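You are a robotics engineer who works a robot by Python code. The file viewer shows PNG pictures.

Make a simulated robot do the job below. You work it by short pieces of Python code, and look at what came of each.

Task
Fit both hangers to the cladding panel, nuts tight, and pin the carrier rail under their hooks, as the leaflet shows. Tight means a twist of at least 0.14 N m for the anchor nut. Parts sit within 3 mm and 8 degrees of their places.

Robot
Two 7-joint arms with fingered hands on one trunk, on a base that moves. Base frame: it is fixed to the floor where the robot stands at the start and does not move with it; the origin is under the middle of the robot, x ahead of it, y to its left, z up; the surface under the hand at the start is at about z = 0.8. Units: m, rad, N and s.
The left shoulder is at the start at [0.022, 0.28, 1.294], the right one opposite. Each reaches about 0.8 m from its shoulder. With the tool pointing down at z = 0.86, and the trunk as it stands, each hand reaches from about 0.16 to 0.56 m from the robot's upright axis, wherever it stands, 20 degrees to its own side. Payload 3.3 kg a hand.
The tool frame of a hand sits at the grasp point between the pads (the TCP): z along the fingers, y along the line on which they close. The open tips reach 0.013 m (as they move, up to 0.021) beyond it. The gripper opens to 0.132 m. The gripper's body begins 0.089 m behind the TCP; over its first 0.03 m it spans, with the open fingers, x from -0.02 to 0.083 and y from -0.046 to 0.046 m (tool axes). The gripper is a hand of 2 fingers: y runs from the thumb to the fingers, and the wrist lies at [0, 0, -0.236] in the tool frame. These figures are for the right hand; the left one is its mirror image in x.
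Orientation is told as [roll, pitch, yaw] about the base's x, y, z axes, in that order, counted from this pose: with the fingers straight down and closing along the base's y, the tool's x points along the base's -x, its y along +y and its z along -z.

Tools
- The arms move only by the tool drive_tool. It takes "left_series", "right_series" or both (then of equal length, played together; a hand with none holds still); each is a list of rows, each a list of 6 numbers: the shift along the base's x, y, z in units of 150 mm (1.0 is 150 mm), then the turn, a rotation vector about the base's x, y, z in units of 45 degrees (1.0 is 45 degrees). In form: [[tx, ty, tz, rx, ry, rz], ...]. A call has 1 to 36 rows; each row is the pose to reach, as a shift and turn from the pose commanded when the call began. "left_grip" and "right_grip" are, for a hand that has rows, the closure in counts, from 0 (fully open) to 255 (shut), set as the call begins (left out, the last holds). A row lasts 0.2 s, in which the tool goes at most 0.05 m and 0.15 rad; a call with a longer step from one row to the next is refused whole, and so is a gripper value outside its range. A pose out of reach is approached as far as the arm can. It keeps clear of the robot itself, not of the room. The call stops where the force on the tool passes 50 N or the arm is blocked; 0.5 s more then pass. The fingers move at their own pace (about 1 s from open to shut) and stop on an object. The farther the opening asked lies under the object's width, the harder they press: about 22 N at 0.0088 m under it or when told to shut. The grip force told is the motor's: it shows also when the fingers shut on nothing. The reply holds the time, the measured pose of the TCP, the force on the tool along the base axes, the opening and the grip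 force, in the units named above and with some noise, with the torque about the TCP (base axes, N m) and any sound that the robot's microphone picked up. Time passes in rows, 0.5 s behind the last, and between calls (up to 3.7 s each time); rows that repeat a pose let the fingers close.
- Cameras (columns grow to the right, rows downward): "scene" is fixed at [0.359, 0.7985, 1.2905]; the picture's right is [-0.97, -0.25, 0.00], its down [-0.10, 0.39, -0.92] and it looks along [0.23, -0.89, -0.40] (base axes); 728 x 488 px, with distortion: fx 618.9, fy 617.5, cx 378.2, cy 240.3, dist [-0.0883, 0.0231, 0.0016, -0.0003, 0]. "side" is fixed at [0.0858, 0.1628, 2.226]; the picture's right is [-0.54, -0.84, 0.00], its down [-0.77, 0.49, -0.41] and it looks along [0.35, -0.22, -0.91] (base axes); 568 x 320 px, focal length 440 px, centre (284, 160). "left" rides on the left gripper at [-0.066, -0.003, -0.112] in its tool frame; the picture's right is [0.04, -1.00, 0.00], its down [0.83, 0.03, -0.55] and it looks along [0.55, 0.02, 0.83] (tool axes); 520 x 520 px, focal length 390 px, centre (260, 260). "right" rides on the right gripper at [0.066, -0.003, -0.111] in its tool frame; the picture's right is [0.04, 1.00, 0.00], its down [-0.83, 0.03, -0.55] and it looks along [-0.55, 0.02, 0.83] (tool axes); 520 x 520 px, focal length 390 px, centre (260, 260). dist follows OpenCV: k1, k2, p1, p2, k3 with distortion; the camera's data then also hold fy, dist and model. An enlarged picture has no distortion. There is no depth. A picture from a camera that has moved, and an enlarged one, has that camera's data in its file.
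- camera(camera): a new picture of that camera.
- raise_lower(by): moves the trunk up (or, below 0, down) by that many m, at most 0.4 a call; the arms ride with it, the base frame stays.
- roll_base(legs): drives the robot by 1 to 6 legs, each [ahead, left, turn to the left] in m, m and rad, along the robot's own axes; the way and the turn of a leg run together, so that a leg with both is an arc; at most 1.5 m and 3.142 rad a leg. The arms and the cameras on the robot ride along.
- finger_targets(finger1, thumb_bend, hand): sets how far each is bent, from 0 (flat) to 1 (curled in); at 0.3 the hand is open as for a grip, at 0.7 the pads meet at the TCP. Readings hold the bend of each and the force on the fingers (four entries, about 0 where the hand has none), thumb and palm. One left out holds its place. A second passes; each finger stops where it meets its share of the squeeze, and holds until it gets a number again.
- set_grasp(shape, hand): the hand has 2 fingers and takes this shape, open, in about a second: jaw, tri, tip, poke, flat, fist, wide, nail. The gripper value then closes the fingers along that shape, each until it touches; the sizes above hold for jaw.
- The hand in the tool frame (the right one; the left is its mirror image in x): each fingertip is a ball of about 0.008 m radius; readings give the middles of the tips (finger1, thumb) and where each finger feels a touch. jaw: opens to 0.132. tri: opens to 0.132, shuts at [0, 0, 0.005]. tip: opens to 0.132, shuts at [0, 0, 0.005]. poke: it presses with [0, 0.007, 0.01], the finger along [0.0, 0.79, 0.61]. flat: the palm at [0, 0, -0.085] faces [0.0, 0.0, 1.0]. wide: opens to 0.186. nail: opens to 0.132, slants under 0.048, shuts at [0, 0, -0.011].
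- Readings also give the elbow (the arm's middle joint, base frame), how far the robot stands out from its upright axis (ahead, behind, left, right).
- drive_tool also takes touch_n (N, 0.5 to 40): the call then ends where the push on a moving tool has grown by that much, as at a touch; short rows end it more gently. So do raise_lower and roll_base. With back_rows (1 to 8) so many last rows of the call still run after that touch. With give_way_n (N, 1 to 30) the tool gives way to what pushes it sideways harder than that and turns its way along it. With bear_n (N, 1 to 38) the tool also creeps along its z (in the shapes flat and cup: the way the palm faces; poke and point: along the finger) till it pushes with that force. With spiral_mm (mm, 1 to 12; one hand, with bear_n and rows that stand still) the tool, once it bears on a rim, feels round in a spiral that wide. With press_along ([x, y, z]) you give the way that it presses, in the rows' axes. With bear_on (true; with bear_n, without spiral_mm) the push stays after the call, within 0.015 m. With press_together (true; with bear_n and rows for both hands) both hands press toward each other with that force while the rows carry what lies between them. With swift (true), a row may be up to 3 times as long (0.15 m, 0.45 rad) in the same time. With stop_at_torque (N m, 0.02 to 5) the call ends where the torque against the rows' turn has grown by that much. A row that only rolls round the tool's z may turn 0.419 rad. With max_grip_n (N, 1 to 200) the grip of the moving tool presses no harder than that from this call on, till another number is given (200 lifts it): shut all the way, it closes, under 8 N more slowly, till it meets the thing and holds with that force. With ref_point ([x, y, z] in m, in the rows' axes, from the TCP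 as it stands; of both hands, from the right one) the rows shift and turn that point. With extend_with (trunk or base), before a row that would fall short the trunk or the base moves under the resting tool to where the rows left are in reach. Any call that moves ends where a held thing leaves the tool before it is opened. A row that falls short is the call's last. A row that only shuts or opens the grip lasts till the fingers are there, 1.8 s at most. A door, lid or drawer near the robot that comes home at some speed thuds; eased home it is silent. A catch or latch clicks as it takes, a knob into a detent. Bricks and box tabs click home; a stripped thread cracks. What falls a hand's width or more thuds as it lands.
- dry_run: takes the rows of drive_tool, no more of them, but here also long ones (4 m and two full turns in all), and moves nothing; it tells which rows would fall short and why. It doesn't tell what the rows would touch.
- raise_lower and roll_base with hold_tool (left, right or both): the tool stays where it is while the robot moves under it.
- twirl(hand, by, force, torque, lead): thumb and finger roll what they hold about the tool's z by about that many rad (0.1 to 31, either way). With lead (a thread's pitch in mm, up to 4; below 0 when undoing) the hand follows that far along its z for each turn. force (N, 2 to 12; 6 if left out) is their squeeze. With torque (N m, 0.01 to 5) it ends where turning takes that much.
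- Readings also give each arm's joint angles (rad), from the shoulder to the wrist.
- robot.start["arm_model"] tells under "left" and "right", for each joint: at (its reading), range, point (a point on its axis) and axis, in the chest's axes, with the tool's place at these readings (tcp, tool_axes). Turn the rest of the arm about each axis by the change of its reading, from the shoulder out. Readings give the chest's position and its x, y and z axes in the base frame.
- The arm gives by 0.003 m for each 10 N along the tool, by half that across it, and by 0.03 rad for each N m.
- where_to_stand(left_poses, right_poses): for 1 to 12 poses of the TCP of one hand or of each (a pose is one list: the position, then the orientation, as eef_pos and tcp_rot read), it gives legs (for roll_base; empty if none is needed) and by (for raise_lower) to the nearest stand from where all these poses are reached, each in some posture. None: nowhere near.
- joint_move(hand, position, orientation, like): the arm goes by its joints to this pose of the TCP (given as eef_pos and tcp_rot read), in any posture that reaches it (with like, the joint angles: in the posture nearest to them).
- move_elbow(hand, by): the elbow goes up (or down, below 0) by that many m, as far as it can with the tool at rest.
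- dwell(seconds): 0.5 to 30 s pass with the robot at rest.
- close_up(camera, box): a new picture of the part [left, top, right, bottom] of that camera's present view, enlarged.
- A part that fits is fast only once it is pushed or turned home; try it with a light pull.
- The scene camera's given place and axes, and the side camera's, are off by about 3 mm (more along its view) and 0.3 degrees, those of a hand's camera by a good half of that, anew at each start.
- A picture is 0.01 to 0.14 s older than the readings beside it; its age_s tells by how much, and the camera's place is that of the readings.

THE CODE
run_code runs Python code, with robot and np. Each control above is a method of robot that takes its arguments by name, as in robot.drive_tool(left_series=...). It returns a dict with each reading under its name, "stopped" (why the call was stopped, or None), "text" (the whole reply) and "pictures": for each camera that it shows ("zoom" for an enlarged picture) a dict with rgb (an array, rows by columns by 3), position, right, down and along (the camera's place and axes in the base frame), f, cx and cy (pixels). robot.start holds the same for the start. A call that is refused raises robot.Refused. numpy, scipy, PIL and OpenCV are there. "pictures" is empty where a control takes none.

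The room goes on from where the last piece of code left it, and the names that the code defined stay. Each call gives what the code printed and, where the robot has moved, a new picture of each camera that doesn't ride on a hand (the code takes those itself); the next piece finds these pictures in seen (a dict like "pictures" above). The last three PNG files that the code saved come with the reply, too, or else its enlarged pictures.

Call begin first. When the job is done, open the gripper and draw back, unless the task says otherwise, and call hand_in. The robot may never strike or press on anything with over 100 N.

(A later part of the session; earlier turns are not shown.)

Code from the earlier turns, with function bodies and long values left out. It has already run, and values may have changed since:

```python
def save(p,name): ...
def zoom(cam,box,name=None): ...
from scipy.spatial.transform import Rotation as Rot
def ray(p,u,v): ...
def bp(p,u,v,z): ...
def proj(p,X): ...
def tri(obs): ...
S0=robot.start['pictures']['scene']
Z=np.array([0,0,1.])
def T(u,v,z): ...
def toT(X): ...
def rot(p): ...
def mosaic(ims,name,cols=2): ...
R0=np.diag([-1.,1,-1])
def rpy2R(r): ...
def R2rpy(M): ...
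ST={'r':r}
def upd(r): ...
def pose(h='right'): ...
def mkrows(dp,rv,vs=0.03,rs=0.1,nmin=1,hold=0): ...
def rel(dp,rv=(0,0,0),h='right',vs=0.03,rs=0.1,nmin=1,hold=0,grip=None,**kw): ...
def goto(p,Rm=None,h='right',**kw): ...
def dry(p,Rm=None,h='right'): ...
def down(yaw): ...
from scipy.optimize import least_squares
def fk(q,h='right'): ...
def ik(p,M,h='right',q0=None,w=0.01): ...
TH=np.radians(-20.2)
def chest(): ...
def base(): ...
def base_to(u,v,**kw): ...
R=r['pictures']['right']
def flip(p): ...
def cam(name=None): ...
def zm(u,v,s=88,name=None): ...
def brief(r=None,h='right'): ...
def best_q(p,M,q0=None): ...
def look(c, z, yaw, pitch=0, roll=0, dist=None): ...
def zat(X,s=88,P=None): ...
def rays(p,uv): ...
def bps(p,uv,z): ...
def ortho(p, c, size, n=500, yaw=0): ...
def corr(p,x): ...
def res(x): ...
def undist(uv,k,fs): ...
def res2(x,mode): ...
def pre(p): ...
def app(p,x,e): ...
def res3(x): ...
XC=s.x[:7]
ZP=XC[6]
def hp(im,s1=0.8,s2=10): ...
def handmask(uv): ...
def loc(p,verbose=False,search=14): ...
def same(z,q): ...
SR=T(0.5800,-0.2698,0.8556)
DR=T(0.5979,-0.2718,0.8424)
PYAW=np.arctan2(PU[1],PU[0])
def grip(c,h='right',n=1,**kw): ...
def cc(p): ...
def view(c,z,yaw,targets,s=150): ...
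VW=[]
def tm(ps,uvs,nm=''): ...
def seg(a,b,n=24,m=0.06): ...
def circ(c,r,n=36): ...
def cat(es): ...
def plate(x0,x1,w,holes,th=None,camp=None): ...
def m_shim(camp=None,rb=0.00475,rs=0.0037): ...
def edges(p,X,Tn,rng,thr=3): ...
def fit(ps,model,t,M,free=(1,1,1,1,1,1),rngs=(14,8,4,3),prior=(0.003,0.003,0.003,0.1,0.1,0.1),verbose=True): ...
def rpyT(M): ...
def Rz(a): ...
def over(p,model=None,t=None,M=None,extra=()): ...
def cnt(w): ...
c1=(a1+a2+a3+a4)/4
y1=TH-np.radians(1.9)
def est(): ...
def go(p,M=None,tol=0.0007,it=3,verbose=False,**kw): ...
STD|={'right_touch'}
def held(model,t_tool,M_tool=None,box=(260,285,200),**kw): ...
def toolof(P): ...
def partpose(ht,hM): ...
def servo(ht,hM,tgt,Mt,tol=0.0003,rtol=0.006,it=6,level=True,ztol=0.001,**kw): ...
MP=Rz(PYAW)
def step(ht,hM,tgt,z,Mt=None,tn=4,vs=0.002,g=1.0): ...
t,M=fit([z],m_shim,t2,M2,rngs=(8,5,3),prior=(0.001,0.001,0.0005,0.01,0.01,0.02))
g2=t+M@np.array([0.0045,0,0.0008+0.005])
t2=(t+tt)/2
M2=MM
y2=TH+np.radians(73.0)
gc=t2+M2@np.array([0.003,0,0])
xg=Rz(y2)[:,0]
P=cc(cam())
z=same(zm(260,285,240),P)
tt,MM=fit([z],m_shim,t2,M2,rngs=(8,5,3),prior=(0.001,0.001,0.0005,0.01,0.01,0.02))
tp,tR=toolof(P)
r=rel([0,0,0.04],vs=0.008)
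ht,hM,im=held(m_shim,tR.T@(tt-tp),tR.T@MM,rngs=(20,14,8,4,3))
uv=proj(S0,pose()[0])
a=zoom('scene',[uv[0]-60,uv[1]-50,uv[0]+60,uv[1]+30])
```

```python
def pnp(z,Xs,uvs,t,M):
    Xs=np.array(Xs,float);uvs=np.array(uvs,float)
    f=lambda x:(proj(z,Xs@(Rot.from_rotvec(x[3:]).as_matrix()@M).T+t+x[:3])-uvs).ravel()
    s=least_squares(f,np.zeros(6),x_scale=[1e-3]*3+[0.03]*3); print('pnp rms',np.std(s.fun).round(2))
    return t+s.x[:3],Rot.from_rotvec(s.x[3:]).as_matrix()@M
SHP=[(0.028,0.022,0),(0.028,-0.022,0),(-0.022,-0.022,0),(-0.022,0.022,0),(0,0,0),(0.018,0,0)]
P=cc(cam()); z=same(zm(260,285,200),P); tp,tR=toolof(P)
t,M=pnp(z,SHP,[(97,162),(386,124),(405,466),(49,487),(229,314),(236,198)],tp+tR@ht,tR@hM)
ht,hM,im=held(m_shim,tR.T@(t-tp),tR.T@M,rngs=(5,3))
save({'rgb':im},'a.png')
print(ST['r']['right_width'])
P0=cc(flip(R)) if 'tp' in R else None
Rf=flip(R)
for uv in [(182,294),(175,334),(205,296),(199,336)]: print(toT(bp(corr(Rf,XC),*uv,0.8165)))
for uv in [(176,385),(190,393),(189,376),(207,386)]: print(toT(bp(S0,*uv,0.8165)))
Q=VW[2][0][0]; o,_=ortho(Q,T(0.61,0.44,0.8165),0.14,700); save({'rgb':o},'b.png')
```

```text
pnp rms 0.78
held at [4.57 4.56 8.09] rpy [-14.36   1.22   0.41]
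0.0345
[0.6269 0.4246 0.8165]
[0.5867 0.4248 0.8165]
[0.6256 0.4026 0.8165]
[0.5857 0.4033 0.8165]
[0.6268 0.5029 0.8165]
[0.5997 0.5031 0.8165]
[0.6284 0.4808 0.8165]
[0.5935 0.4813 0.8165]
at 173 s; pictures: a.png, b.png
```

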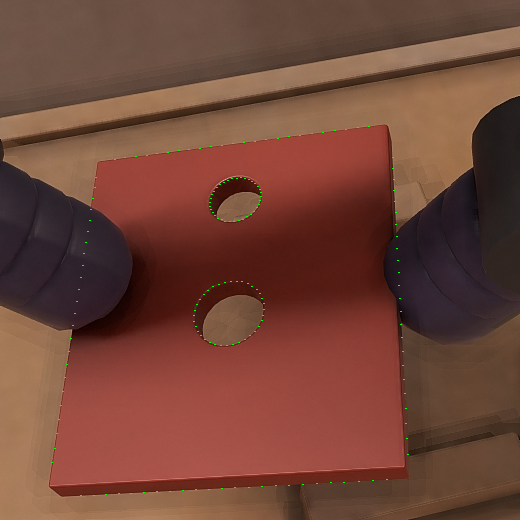

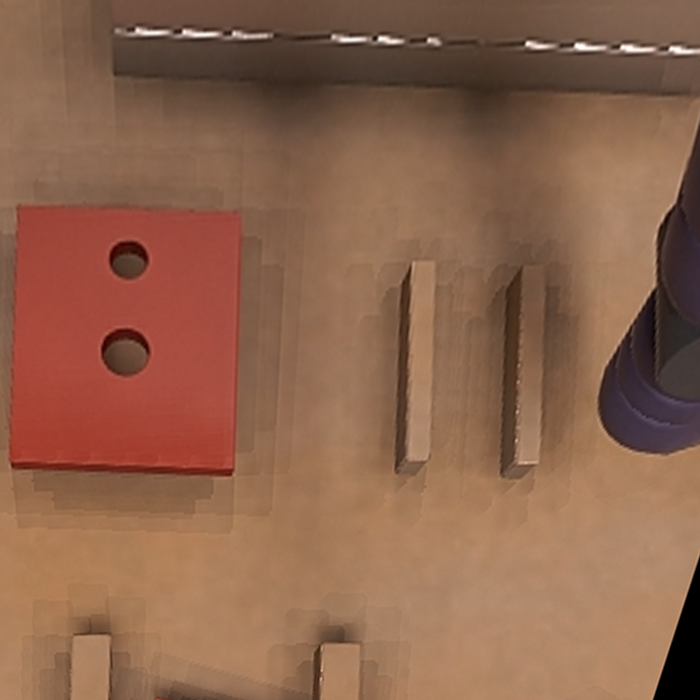

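```python
Mp=Rz(y1); tgt=np.r_[c1[:2],0.8205]-Mp@np.array([0.003,0,0])
Mt=Mp@hM.T; pt=tgt-Mt@ht
print(toT(pt),np.degrees(R2rpy(Mt)))
r=goto(pt+Z*0.03,Mt,vs=0.012,rs=0.06); brief(r)
go(pt+Z*0.008,Mt,vs=0.008); brief()
ht,hM,im=held(m_shim,ht,hM,rngs=(8,5,3))
r=rel([0,0,-0.012],vs=0.001,touch_n=2); brief(r); print(r.get('right_touch'))
P=cc(cam()); z=same(zm(260,285,260),P); tp,tR=toolof(P); tt,MM=fit([z],m_shim,tp+tR@ht,tR@hM,rngs=(10,5,3))
uv=proj(S0,c1); a=zoom('scene',[uv[0]-60,uv[1]-50,uv[0]+60,uv[1]+30])
mosaic([over(z,m_shim,tt,MM),a['rgb']],'a.png')
```

```text
[0.611  0.4783 0.8273] [ 14.374   -1.0797 -22.7987]
t 178.6 T [0.6098 0.4785 0.8563] rot [14.44 -1.38 -2.72] F [ 0.8 -0.   0. ] Tq [0.01, -0.01, 0.0] w 0.0332 gf 8.0 stop None
t 180.8 T [0.6109 0.4766 0.8358] rot [14.27 -1.2  -2.55] F [ 0.3 -1.   0.2] Tq [0.02, 0.0, -0.02] w 0.0332 gf 8.4 stop None
held at [4.58 3.48 8.72] rpy [-13.01   0.95   0.49]
t 183.1 T [0.6089 0.4768 0.83  ] rot [14.32 -1.15 -2.66] F [-0.9 -0.1  0.3] Tq [0.01, 0.03, -0.04] w 0.0332 gf 7.6 stop stopped in row 9 (right hand): the force on the tool changed by as much as was asked; the commanded pose now lies on the row's line, as far along as the tool got
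    > stopped in row 9 (right hand): the force on the tool changed by as much as was asked; the commanded pose now lies on the row's line, as far along as the tool got
[[-0.0006, 0.0255, 0.0144], [-0.0003, -0.0187, 0.0049]]
fit n 156 med 0.33 inl 0.85 T [0.6061 0.4829 0.8215] rpy [ 1.05 -1.03 -2.02]
at 183 s; pictures: scene, side, a.png
```

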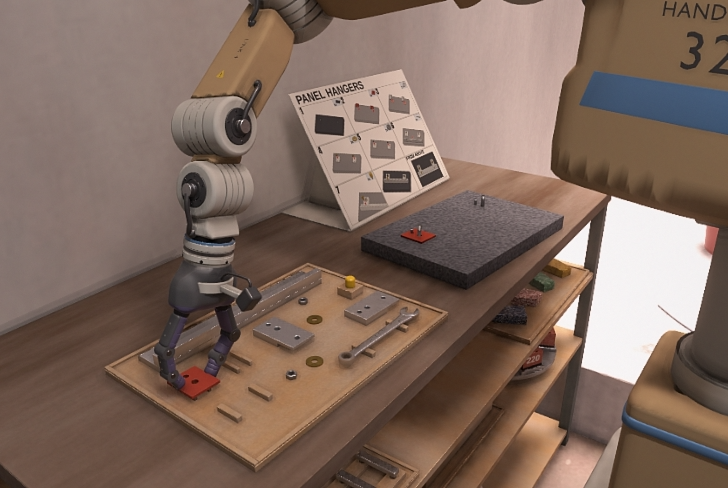

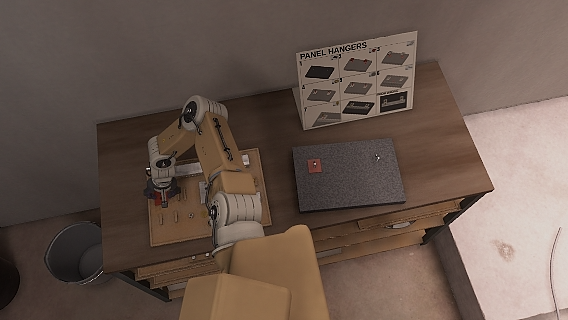

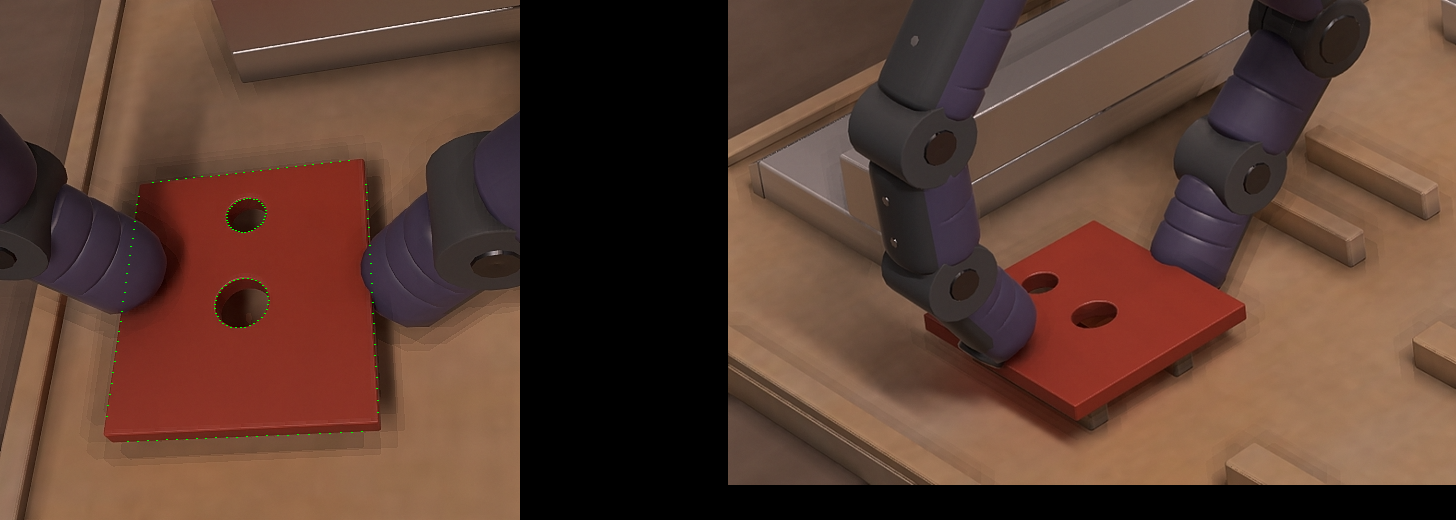

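```python
r=grip(cnt(0.041)); r=grip(cnt(0.052)); brief(r)
r=rel(Z*0.02,vs=0.005); brief(r)
go(np.r_[c1[:2],0.85],down(y1))
P=cc(cam()); z=same(zm(260,330,240),P); t,M=fit([z],m_shim,np.r_[tt[:2],0.8205],Rz(y1),free=(1,1,0,0,0,1),rngs=(20,10,5,3))
save({'rgb':over(z,m_shim,t,M)},'a.png')
```

```text
t 184.9 T [0.61   0.479  0.8319] rot [14.09 -1.15 -2.55] F [-0.3  1.4  4.4] Tq [-0.11, 0.05, -0.04] w 0.0535 gf 0.0 stop None
t 186.1 T [0.6116 0.4778 0.8489] rot [14.32 -1.26 -2.66] F [-0.5 -0.1  0.8] Tq [0.03, 0.02, -0.01] w 0.0514 gf 0.1 stop None
fit n 168 med 0.29 inl 1.0 T [0.6049 0.4843 0.8205] rpy [ 0.    0.   -1.67]
at 188 s; pictures: scene, side, a.png
```

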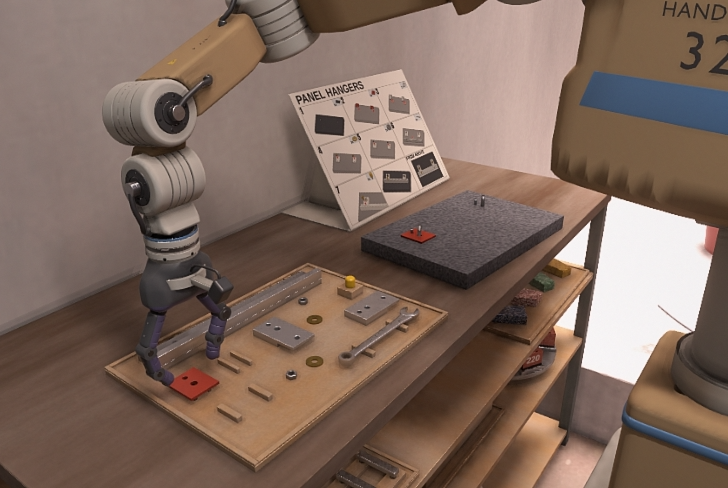

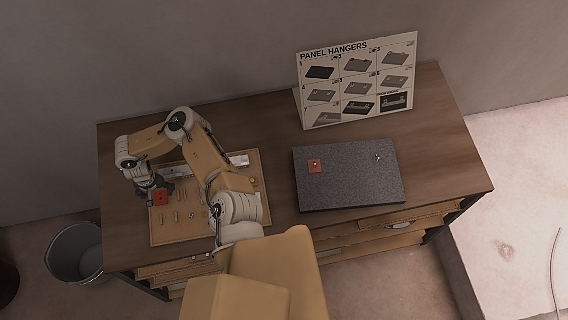

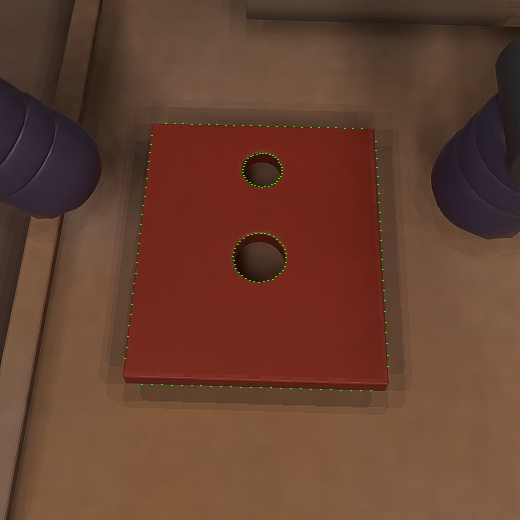

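```python
gc=t+M@np.array([0.003,0,0]); grip(cnt(0.049))
go(np.r_[gc[:2],0.829],M@R0)
r=rel([0,0,-0.010],vs=0.001,touch_n=2.5); brief(r); print(toT(est()[0]),r.get('right_touch'))
if est()[0][2]<0.8242:
    rel([0,0,0.0008]); r=grip(cnt(0.030),max_grip_n=10); brief(r); print(r['right_finger forces'],r.get('right_touch'))
    r=rel([0,0,0.04],vs=0.008); brief(r); print(r['right_finger forces'],r.get('right_touch'))
    ht,hM,im=held(m_shim,np.array([0.003,0,0.003])); save({'rgb':im},'a.png')
```

```text
t 192.9 T [0.6062 0.4835 0.8247] rot [-0.46  0.06 -1.97] F [ 0.2 -0.2 -0.4] Tq [0.02, -0.07, 0.03] w 0.0492 gf 0.1 stop stopped in row 7 (right hand): the force on the tool changed by as much as was asked; the commanded pose now lies on the row's line, as far along as the tool got
    > stopped in row 7 (right hand): the force on the tool changed by as much as was asked; the commanded pose now lies on the row's line, as far along as the tool got
[0.607  0.4832 0.8244] None
at 193 s; pictures: scene, side
```

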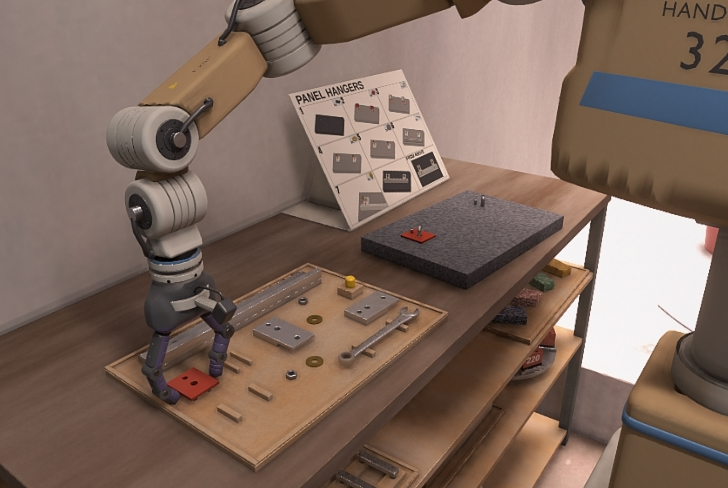

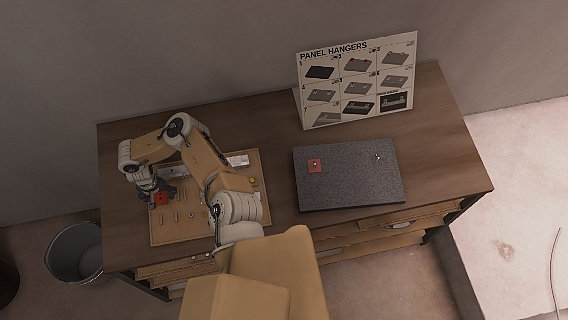

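```python
ht,hM,im=held(m_shim,np.array([0.003,0,0.004]),prior=(0.002,0.002,0.002,0.01,0.01,0.05))
r=rel([0,0,-0.0012],hold=2); brief(r); print(toT(est()[0]),r.get('right_touch'),r['right_finger forces'])
ht,hM,im=held(m_shim,ht,hM,prior=(0.002,0.002,0.002,0.01,0.01,0.05))
if ht[2]<0.0045:
    r=grip(cnt(0.030),max_grip_n=10); brief(r); print(r['right_finger forces'],r.get('right_touch'))
    r=rel([0,0,0.04],vs=0.008); brief(r); print(r['right_finger forces'],r.get('right_touch'))
    ht,hM,im=held(m_shim,ht,hM)
save({'rgb':im},'a.png')
```

```text
held at [3.07 1.85 3.41] rpy [0.27 1.31 0.39]
t 193.6 T [0.6064 0.484  0.8244] rot [-0.46  0.17 -1.97] F [-0.6 -1.4  1.2] Tq [0.05, -0.03, -0.01] w 0.0491 gf 0.1 stop None
[0.607  0.4837 0.8239] [[-0.0015, 0.033, 0.0137], None] [1.4, 0.0, 0.1, 0.0, 0.1, 0.0]
held at [1.   1.31 2.98] rpy [0.49 0.02 0.48]
t 194.7 T [0.6071 0.4831 0.8231] rot [-0.46  0.06 -1.97] F [-0.3  0.4 -0.1] Tq [-0.01, -0.01, 0.02] w 0.0402 gf 9.4 stop None
[9.1, 0.0, 0.1, 0.0, 8.3, 0.0] [[0.0007, 0.0229, 0.0045], [-0.0001, -0.0217, 0.0049]]
t 196.1 T [0.6072 0.4838 0.8651] rot [-0.46  0.06 -1.97] F [-0.5 -0.6 -0.2] Tq [0.02, 0.01, -0.01] w 0.0398 gf 9.7 stop None
[8.5, 0.0, 0.0, 0.0, 8.5, 0.0] [[0.0004, 0.0219, 0.0057], [0.0004, -0.021, 0.004]]
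held at [0.96 0.48 2.68] rpy [0.1  0.51 0.29]
at 196 s; pictures: scene, side, a.png
```

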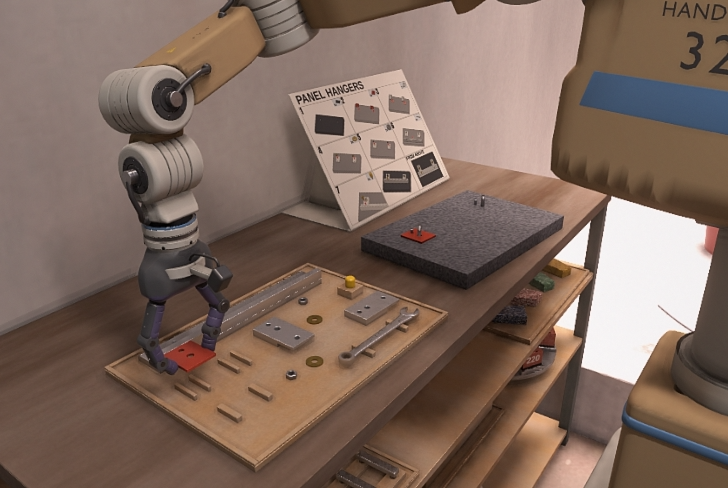

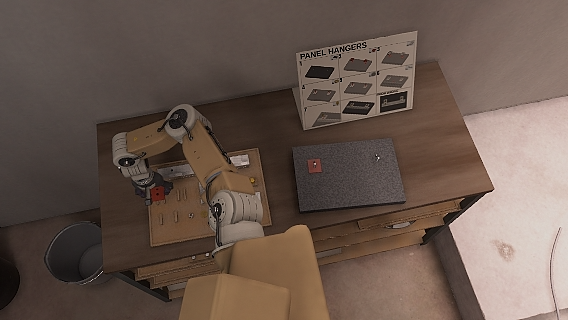

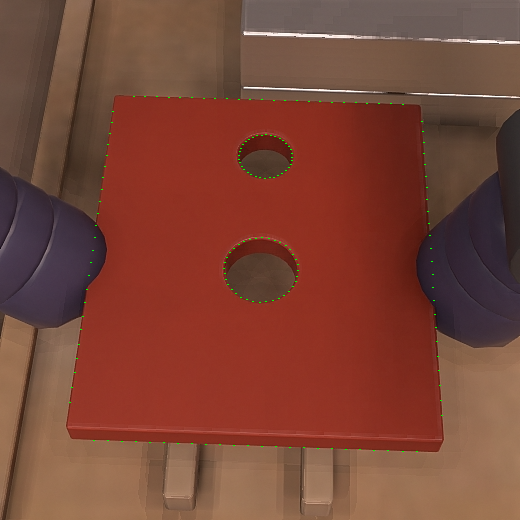

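```python
goto(T(0.59,0.42,0.92),down(PYAW),vs=0.02)
base_to(0.05,-0.48); brief()
goto(np.r_[SR[:2],0.89],down(PYAW),vs=0.02)
ht,hM,im=held(m_shim,ht,hM,rngs=(6,4,3))
t,M,P=servo(ht,hM,np.r_[SR[:2],SR[2]+0.004+0.004],MP,tol=0.0006,it=4)
ims=[]
for zt in [0.8555,0.849,0.8445]:
    t,M,P,r=step(ht,hM,SR,zt); z=same(zm(260,285,200),P); ims.append(over(z,m_shim,t,M,[SR,DR]))
    if r['stopped']: break
mosaic(ims,'a.png',3)
```

```text
base [ 0.044  -0.4031 89.1268] stopped in leg 1: the robot was blocked (the scanner: something stands in the base's way); the commanded pose is now the measured one
t 205.5 T [ 0.5871 -0.1842  0.9168] rot [-0.11  0.   -5.98] F [ 0.2 -0.2 -0.8] Tq [-0.02, -0.02, 0.02] w 0.0403 gf 10.0 stop stopped in leg 1: the robot was blocked (the scanner: something stands in the base's way); the commanded pose is now the measured one
    > stops so far: 1 | stopped in leg 1: the robot was blocked (the scanner: something stands in the base's way); the commanded pose is now the measured one
held at [0.9  0.43 2.73] rpy [0.26 0.89 0.32]
  err mm [  1.05   0.48 -25.36] deg [-0.33 -0.73 -0.33] F [-0.8  0.4 -0.1] 
  err mm [-0.59  0.17  1.14] deg [-0.1  -0.12 -0.09] F [ 0.1 -0.3  0.3] 
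  err mm [-0.75  0.14 -0.43] deg [-0.09 -0.07 -0.1 ] F [-0.5  0.1 -0.8] 
  err mm [ 0.22 -0.44 -0.22] deg [-0.12 -0.08 -0.1 ] F [ 0.2 -0.2 -0.3] 
  z 0.8555 err mm [-0.69 -0.15] rpy [ 0.03  0.08 -6.37] F [-0.4  0.1 -0.4]  [8.5, 0.1, 0.0, 0.1, 8.4, 0.0]
  z 0.8495 err mm [0.8  0.78] rpy [ 0.1   0.08 -6.34] F [0.6 1.  0.4]  [8.7, 0.0, 0.0, 0.1, 8.4, 0.0]
  z 0.8443 err mm [-0.09 -0.79] rpy [ 0.05  0.13 -6.34] F [ 1.  -0.9 -0.3]  [8.6, 0.0, 0.0, 0.1, 9.0, 0.1]
at 213 s; pictures: scene, side, a.png
```

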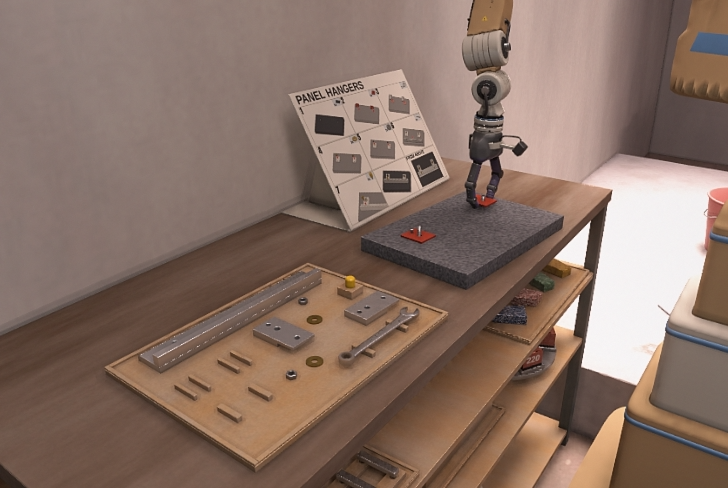

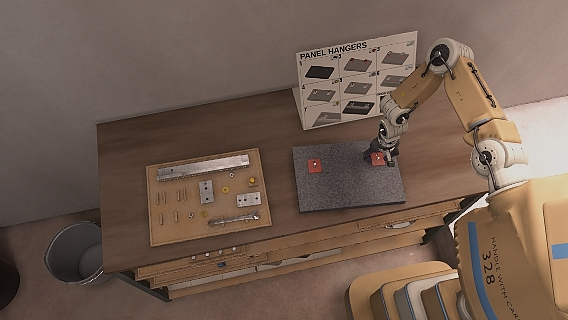

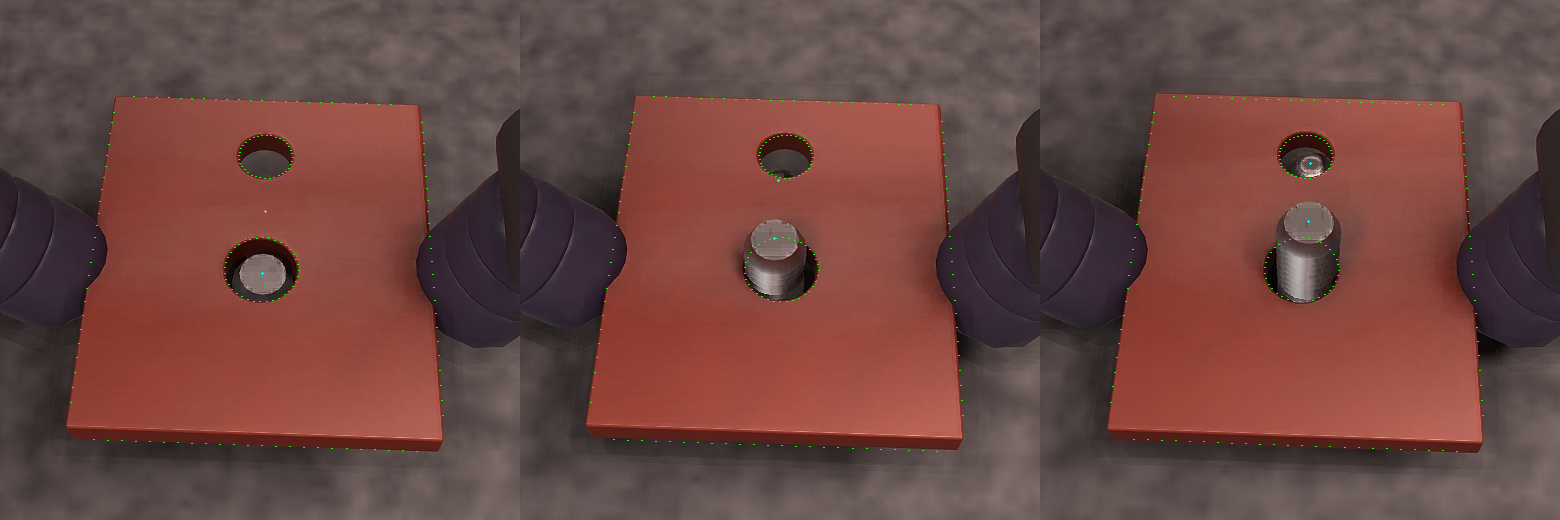

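```python
t,M,P,r=step(ht,hM,SR,0.838,tn=3,vs=0.001,g=0.5)
rel([0,0,0.0007])
r=grip(cnt(0.056)); brief(r)
r=rel([0,0,0.025],vs=0.01)
P=loc(cam()); uv=proj(P,np.r_[SR[:2],ZP]); z=same(zm(uv[0],uv[1],200),P)
t,M=fit([z],m_shim,np.r_[SR[:2],ZP+0.004],MP,free=(1,1,0,0,0,1))
a=zoom('scene',[390,175,510,255])
mosaic([over(z,m_shim,t,M),a['rgb']],'a.png')
```

```text
z 0.8417 err mm [ 0.23 -0.65] rpy [ 0.16  0.09 -6.36] F [0.8 0.4 1.2] STOP [10.3, 0.0, 0.1, 0.1, 8.8, 0.1]
t 215.8 T [ 0.5811 -0.2688  0.8448] rot [-0.23 -0.86 -6.67] F [ 0.7 -0.5 -0.2] Tq [-0.02, 0.02, -0.02] w 0.0561 gf 0.1 stop None
    > stops so far: 1
fit n 163 med 0.9 inl 0.57 T [ 0.5795 -0.27    0.8343] rpy [ 0.    0.   -7.66]
at 217 s; pictures: scene, side, a.png
```

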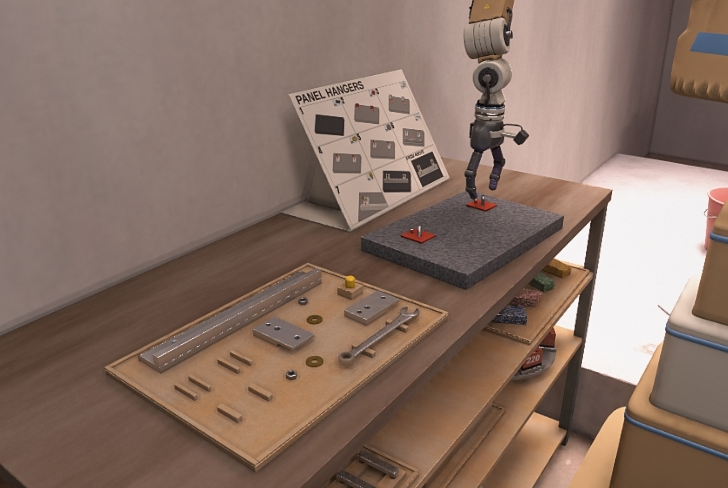

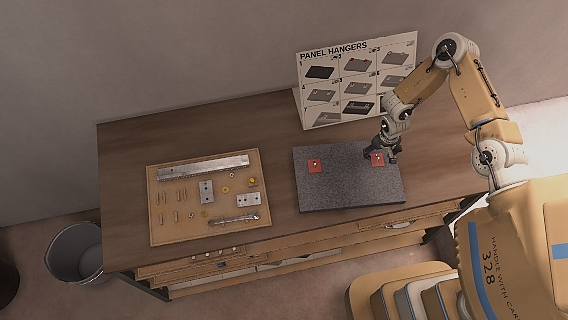

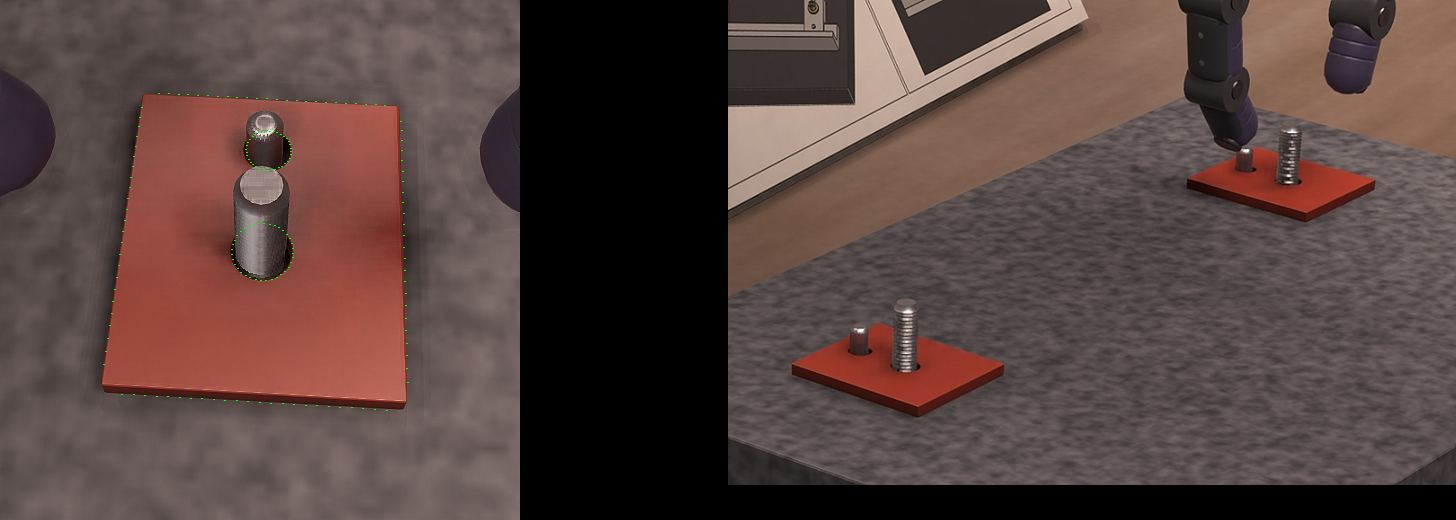

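```python
STD|={'stops so far'}
goto(T(0.57,-0.15,0.92),down(TH)); grip(0)
base_to(0.05,0.04); brief()
h1=T(0.597,0.338,0.82);h2=T(0.53,0.192,0.82)
VH=[]
for yaw in [0,80,160]:
    VH.append([view(s,0.885,yaw,[s],240) for s in (h1,h2)])
mosaic([v[0][1][0]['rgb'] for v in VH]+[v[1][1][0]['rgb'] for v in VH],'a.png',3)
```

```text
base [ 0.053   0.0505 88.783 ] None
t 223.6 T [0.5784 0.2945 0.9199] rot [ 0.11 -0.17 -0.48] F [ 0.  -0.4 -0.4] Tq [0.04, 0.05, 0.01] w 0.1315 gf 0.0 stop None
at 236 s; pictures: scene, side, a.png
```

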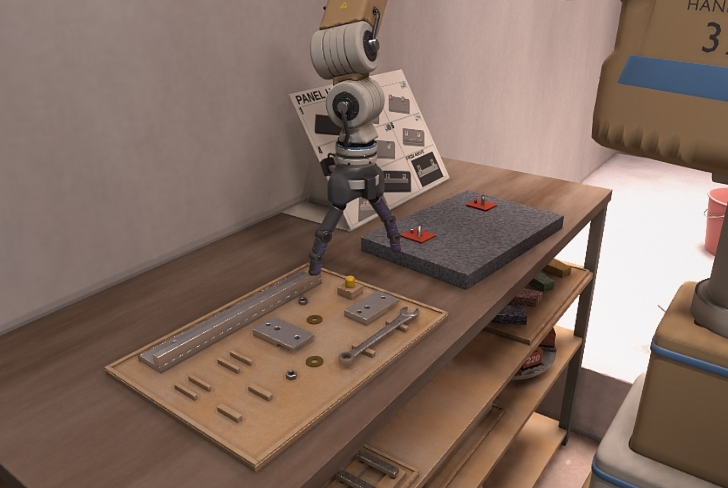

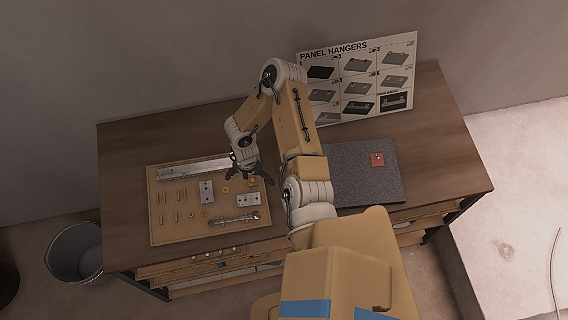

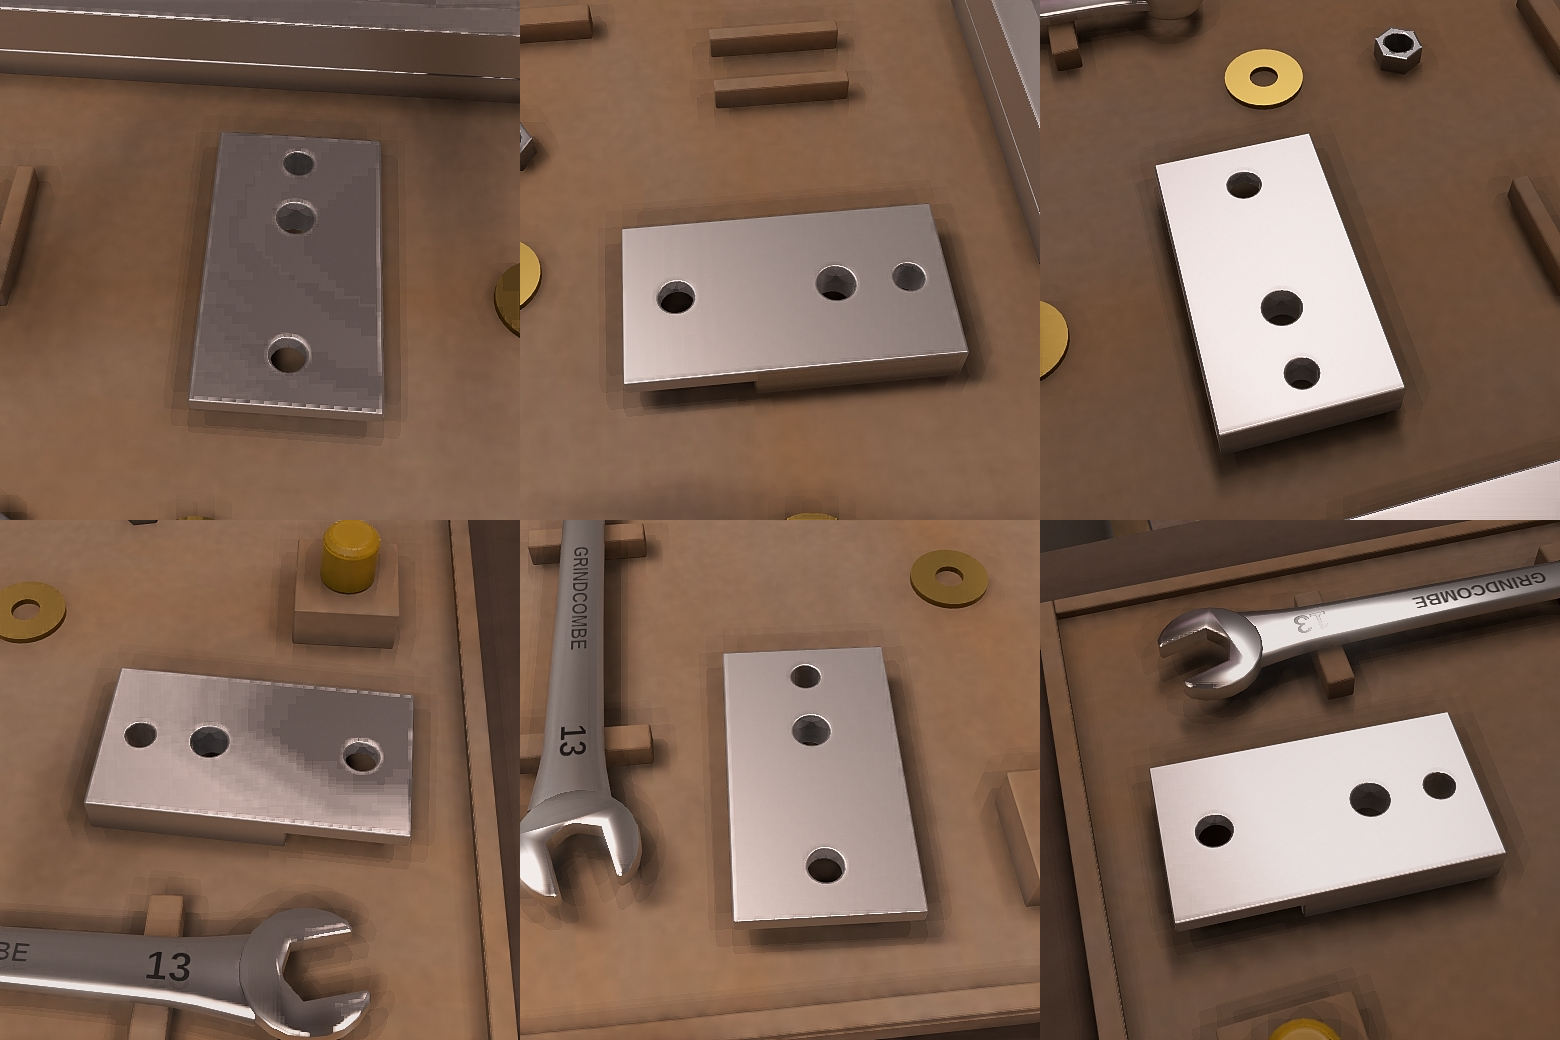

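```python
A=[v[0][1][0] for v in VH];B=[v[1][1][0] for v in VH]
H=[]
for ps,pts in [(A,[[(221,132),(930,204),(1404,387)],[(381,141),(967,351),(1218,434)],[(383,413),(624,383),(1156,165)],[(190,400),(622,229),(1309,134)],[(295,217),(836,282),(1282,307)],[(298,163),(909,276),(1302,373)],[(289,354),(676,297),(1244,184)]]),
  (B,[[(86,801),(724,654),(1448,712)],[(122,668),(882,647),(1505,853)],[(414,695),(927,912),(1175,922)],[(411,836),(734,921),(1150,768)],[(209,741),(811,730),(1370,799)],[(140,734),(805,676),(1439,785)],[(362,756),(825,865),(1214,830)]])]:
    X=[tm(ps,q) for q in pts]; H.append(X)
    xa=(X[0]+X[1]-X[2]-X[3]); xa/=np.linalg.norm(xa); ya=np.cross(Z,xa)
    print('yaw',np.degrees(np.arctan2(xa[1],xa[0])-TH)); print(np.array([[(x-X[4])@xa,(x-X[4])@ya,x[2]] for x in X])*1000)
# step and thickness on the side face of hanger 1
X=H[0]; xa=(X[0]+X[1]-X[2]-X[3]); xa/=np.linalg.norm(xa); ya=np.cross(Z,xa)
def bplane(p,u,v,p0,n):
    o,d=ray(p,u,v); return o+d*((p0-o)@n)/(d@n)
p0=bp(A[1],624-520,383,0.8205)
for uv in [(624,383),(626,391),(755,381),(756,394),(962,374),(967,351)]:
    x=bplane(A[1],uv[0]-520,uv[1],p0,ya); print(((x-X[4])@xa*1000).round(1),((x[2]-0.8205)*1000).round(1))
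for p in A:
    for c in X[4:]:
        Xc,Tn=circ(c,0.0043); uv=proj(p,c); 
        e,n,ok=edges(p,Xc,Tn,7); Y=bps(p,e[ok],c[2]); 
        s=least_squares(lambda q:np.linalg.norm(Y[:,:2]-q[:2],axis=1)-q[2],np.r_[c[:2],0.004],loss='cauchy',f_scale=1e-4,x_scale=1e-3); print(round(s.x[2]*2000,2),end=' ')
    print()
```

```text
[0.6378 0.3498 0.8209] [0.0004, 0.0007, 0.0005]
 [0.6361 0.3066 0.8215] [0.0, 0.0003, 0.0003]
 [0.5571 0.3095 0.8212] [0.0, 0.0005, 0.0006]
 [0.5585 0.3524 0.8209] [0.0001, 0.0004, 0.0004]
 [0.6095 0.3294 0.8214] [0.0003, 0.0005, 0.0003]
 [0.6275 0.3287 0.8212] [0.0003, 0.0005, 0.0003]
 [0.5706 0.3304 0.8214] [0.0001, 0.0005, 0.0005]
yaw -1.9803070145259238
[[ 27.5264  21.4532 820.943 ]
 [ 27.3101 -21.8652 821.5117]
 [-51.6479 -21.6735 821.213 ]
 [-51.7689  21.2615 820.9384]
 [  0.       0.     821.3564]
 [ 17.9947   0.0086 821.179 ]
 [-38.9339  -0.291  821.3708]]
 [0.5214 0.2351 0.8202] [0.0007, 0.0009, 0.0008]
 [0.5647 0.2317 0.82  ] [0.0004, 0.0005, 0.0004]
 [0.558  0.1525 0.8203] [0.0007, 0.0007, 0.0009]
 [0.5148 0.156  0.8203] [0.0008, 0.0006, 0.0009]
 [0.5407 0.2061 0.8203] [0.0006, 0.0008, 0.0006]
 [0.5421 0.224  0.8204] [0.0006, 0.0008, 0.0006]
 [0.5375 0.167  0.8205] [0.0007, 0.0007, 0.0008]
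yaw 85.22569356479366
[[ 27.3501  21.6418 820.2228]
 [ 27.4999 -21.7896 820.0259]
 [-51.9619 -21.7245 820.2627]
 [-52.0372  21.5767 820.2685]
 [  0.       0.     820.3019]
 [ 18.0182   0.0883 820.3979]
 [-39.2166  -0.0423 820.4546]]
-51.5 -0.0
-51.6 -4.3
-21.7 -5.3
-21.5 -12.6
28.9 -12.1
27.7 0.3
9.71 7.88 8.91 
9.69 7.96 8.95 
9.98 8.21 9.13
at 236 s; pictures: none, as the robot has not moved
```

```python
def m_hang(camp=None): return plate(-0.0518,0.0276,0.0434,[(0,0.00485),(0.018,0.00398),(-0.039,0.00447)])
def pick_plate(t,M,xg,wopen,force,zpre=0.830):
    gc=t+M@np.array([xg,0,0]); grip(cnt(wopen))
    go(np.r_[gc[:2],0.85],M@R0,tol=0.0015)
    P=cc(cam()); uv=proj(P,t+M@np.array([-0.012,0,0])); z=same(zm(uv[0],uv[1],280),P)
    t,M=fit([z],m_hang,t,M,free=(1,1,0,0,0,1)); gc=t+M@np.array([xg,0,0])
    go(np.r_[gc[:2],zpre],M@R0)
    r=rel([0,0,0.8195-zpre],vs=0.001,touch_n=3); brief(r); print(toT(est()[0]),r.get('right_touch'))
    return t,M
th1=np.r_[H[0][4][:2],0.8205]; Mh1=Rz(TH-np.radians(2.0))
goto(T(0.58,0.3,0.9),down(TH))
th1,Mh1=pick_plate(th1,Mh1,-0.005,0.051,15)
ht,hM,im=held(m_hang,np.array([-0.005,0,0.003]),box=(260,320,280),prior=(0.002,0.002,0.002,0.01,0.01,0.05))
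uv=proj(S0,th1); a=zoom('scene',[uv[0]-60,uv[1]-45,uv[0]+60,uv[1]+35])
mosaic([im,a['rgb']],'a.png')
```

```text
fit n 204 med 0.61 inl 0.71 T [0.6101 0.3288 0.8205] rpy [ 0.    0.   -1.87]
t 251.0 T [0.6051 0.3298 0.824 ] rot [ 0.   -0.17 -1.63] F [-0.   0.1  2.4] Tq [0.06, 0.0, 0.04] w 0.0515 gf 0.0 stop stopped in row 10 (right hand): the force on the tool changed by as much as was asked; the commanded pose now lies on the row's line, as far along as the tool got
    > stopped in row 10 (right hand): the force on the tool changed by as much as was asked; the commanded pose now lies on the row's line, as far along as the tool got
[0.6051 0.3296 0.8243] [[0.0003, 0.0339, 0.0148], None]
held at [-5.19 -0.05  3.27] rpy [ 0.07 -0.53 -0.19]
at 251 s; pictures: scene, side, a.png
```

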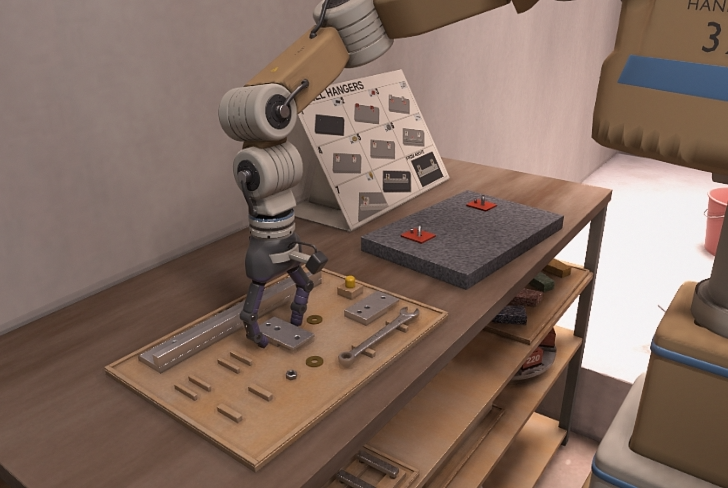

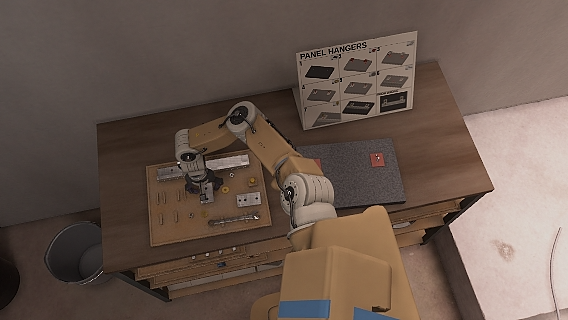

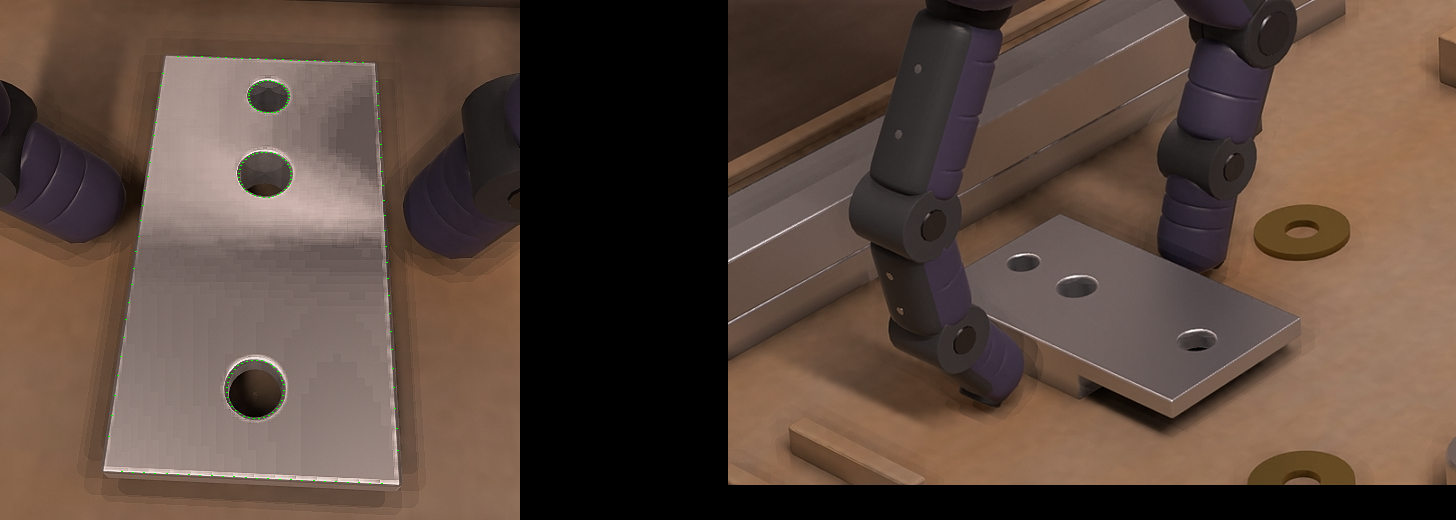

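```python
r=grip(cnt(0.030),max_grip_n=14); brief(r); print(r['right_finger forces'],r.get('right_touch'))
r=rel([0,0,0.006],vs=0.003,hold=2); brief(r); print(r['right_finger forces'],r.get('right_touch'),r['right_mean force'])
ht,hM,im=held(m_hang,ht,hM,box=(260,320,280))
r=rel([0,0,0.035],vs=0.008,hold=3); brief(r); print(r['right_finger forces'],r.get('right_touch'),r['right_mean force'])
ht,hM,im=held(m_hang,ht,hM,box=(260,320,280))
uv=proj(S0,pose()[0]); a=zoom('scene',[uv[0]-60,uv[1]-45,uv[0]+60,uv[1]+35])
mosaic([im,a['rgb']],'a.png')
```

```text
t 251.8 T [0.6058 0.3305 0.8228] rot [-0.11 -0.17 -1.63] F [-0.9 -0.5 -0.4] Tq [0.0, 0.0, -0.02] w 0.0423 gf 13.9 stop None
[11.4, 0.0, 0.0, 0.1, 11.5, 0.0] [[0.0003, 0.0215, 0.0035], [0.0001, -0.022, 0.0044]]
t 252.8 T [0.605  0.3297 0.8284] rot [-0.11 -0.17 -1.63] F [-0.3  0.8 -0.9] Tq [0.02, 0.06, 0.02] w 0.0415 gf 14.0 stop None
[11.7, 0.1, 0.0, 0.0, 11.6, 0.0] [[0.0, 0.0224, 0.0039], [0.0001, -0.0222, 0.0035]] [-0.23, 0.42, -0.77]
held at [-5.18 -0.14  2.74] rpy [-0.1  -0.55 -0.16]
t 254.5 T [0.6047 0.3298 0.8637] rot [-0.11 -0.17 -1.63] F [ 0.4 -0.4 -0.2] Tq [-0.03, 0.03, -0.01] w 0.0415 gf 14.0 stop None
[11.8, 0.1, 0.0, 0.0, 11.8, 0.1] [[0.0, 0.0228, 0.0036], [-0.0006, -0.0215, 0.0043]] [0.24, -0.24, -0.67]
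held at [-5.16 -0.15  2.75] rpy [-0.09 -0.66 -0.15]
at 255 s; pictures: scene, side, a.png
```

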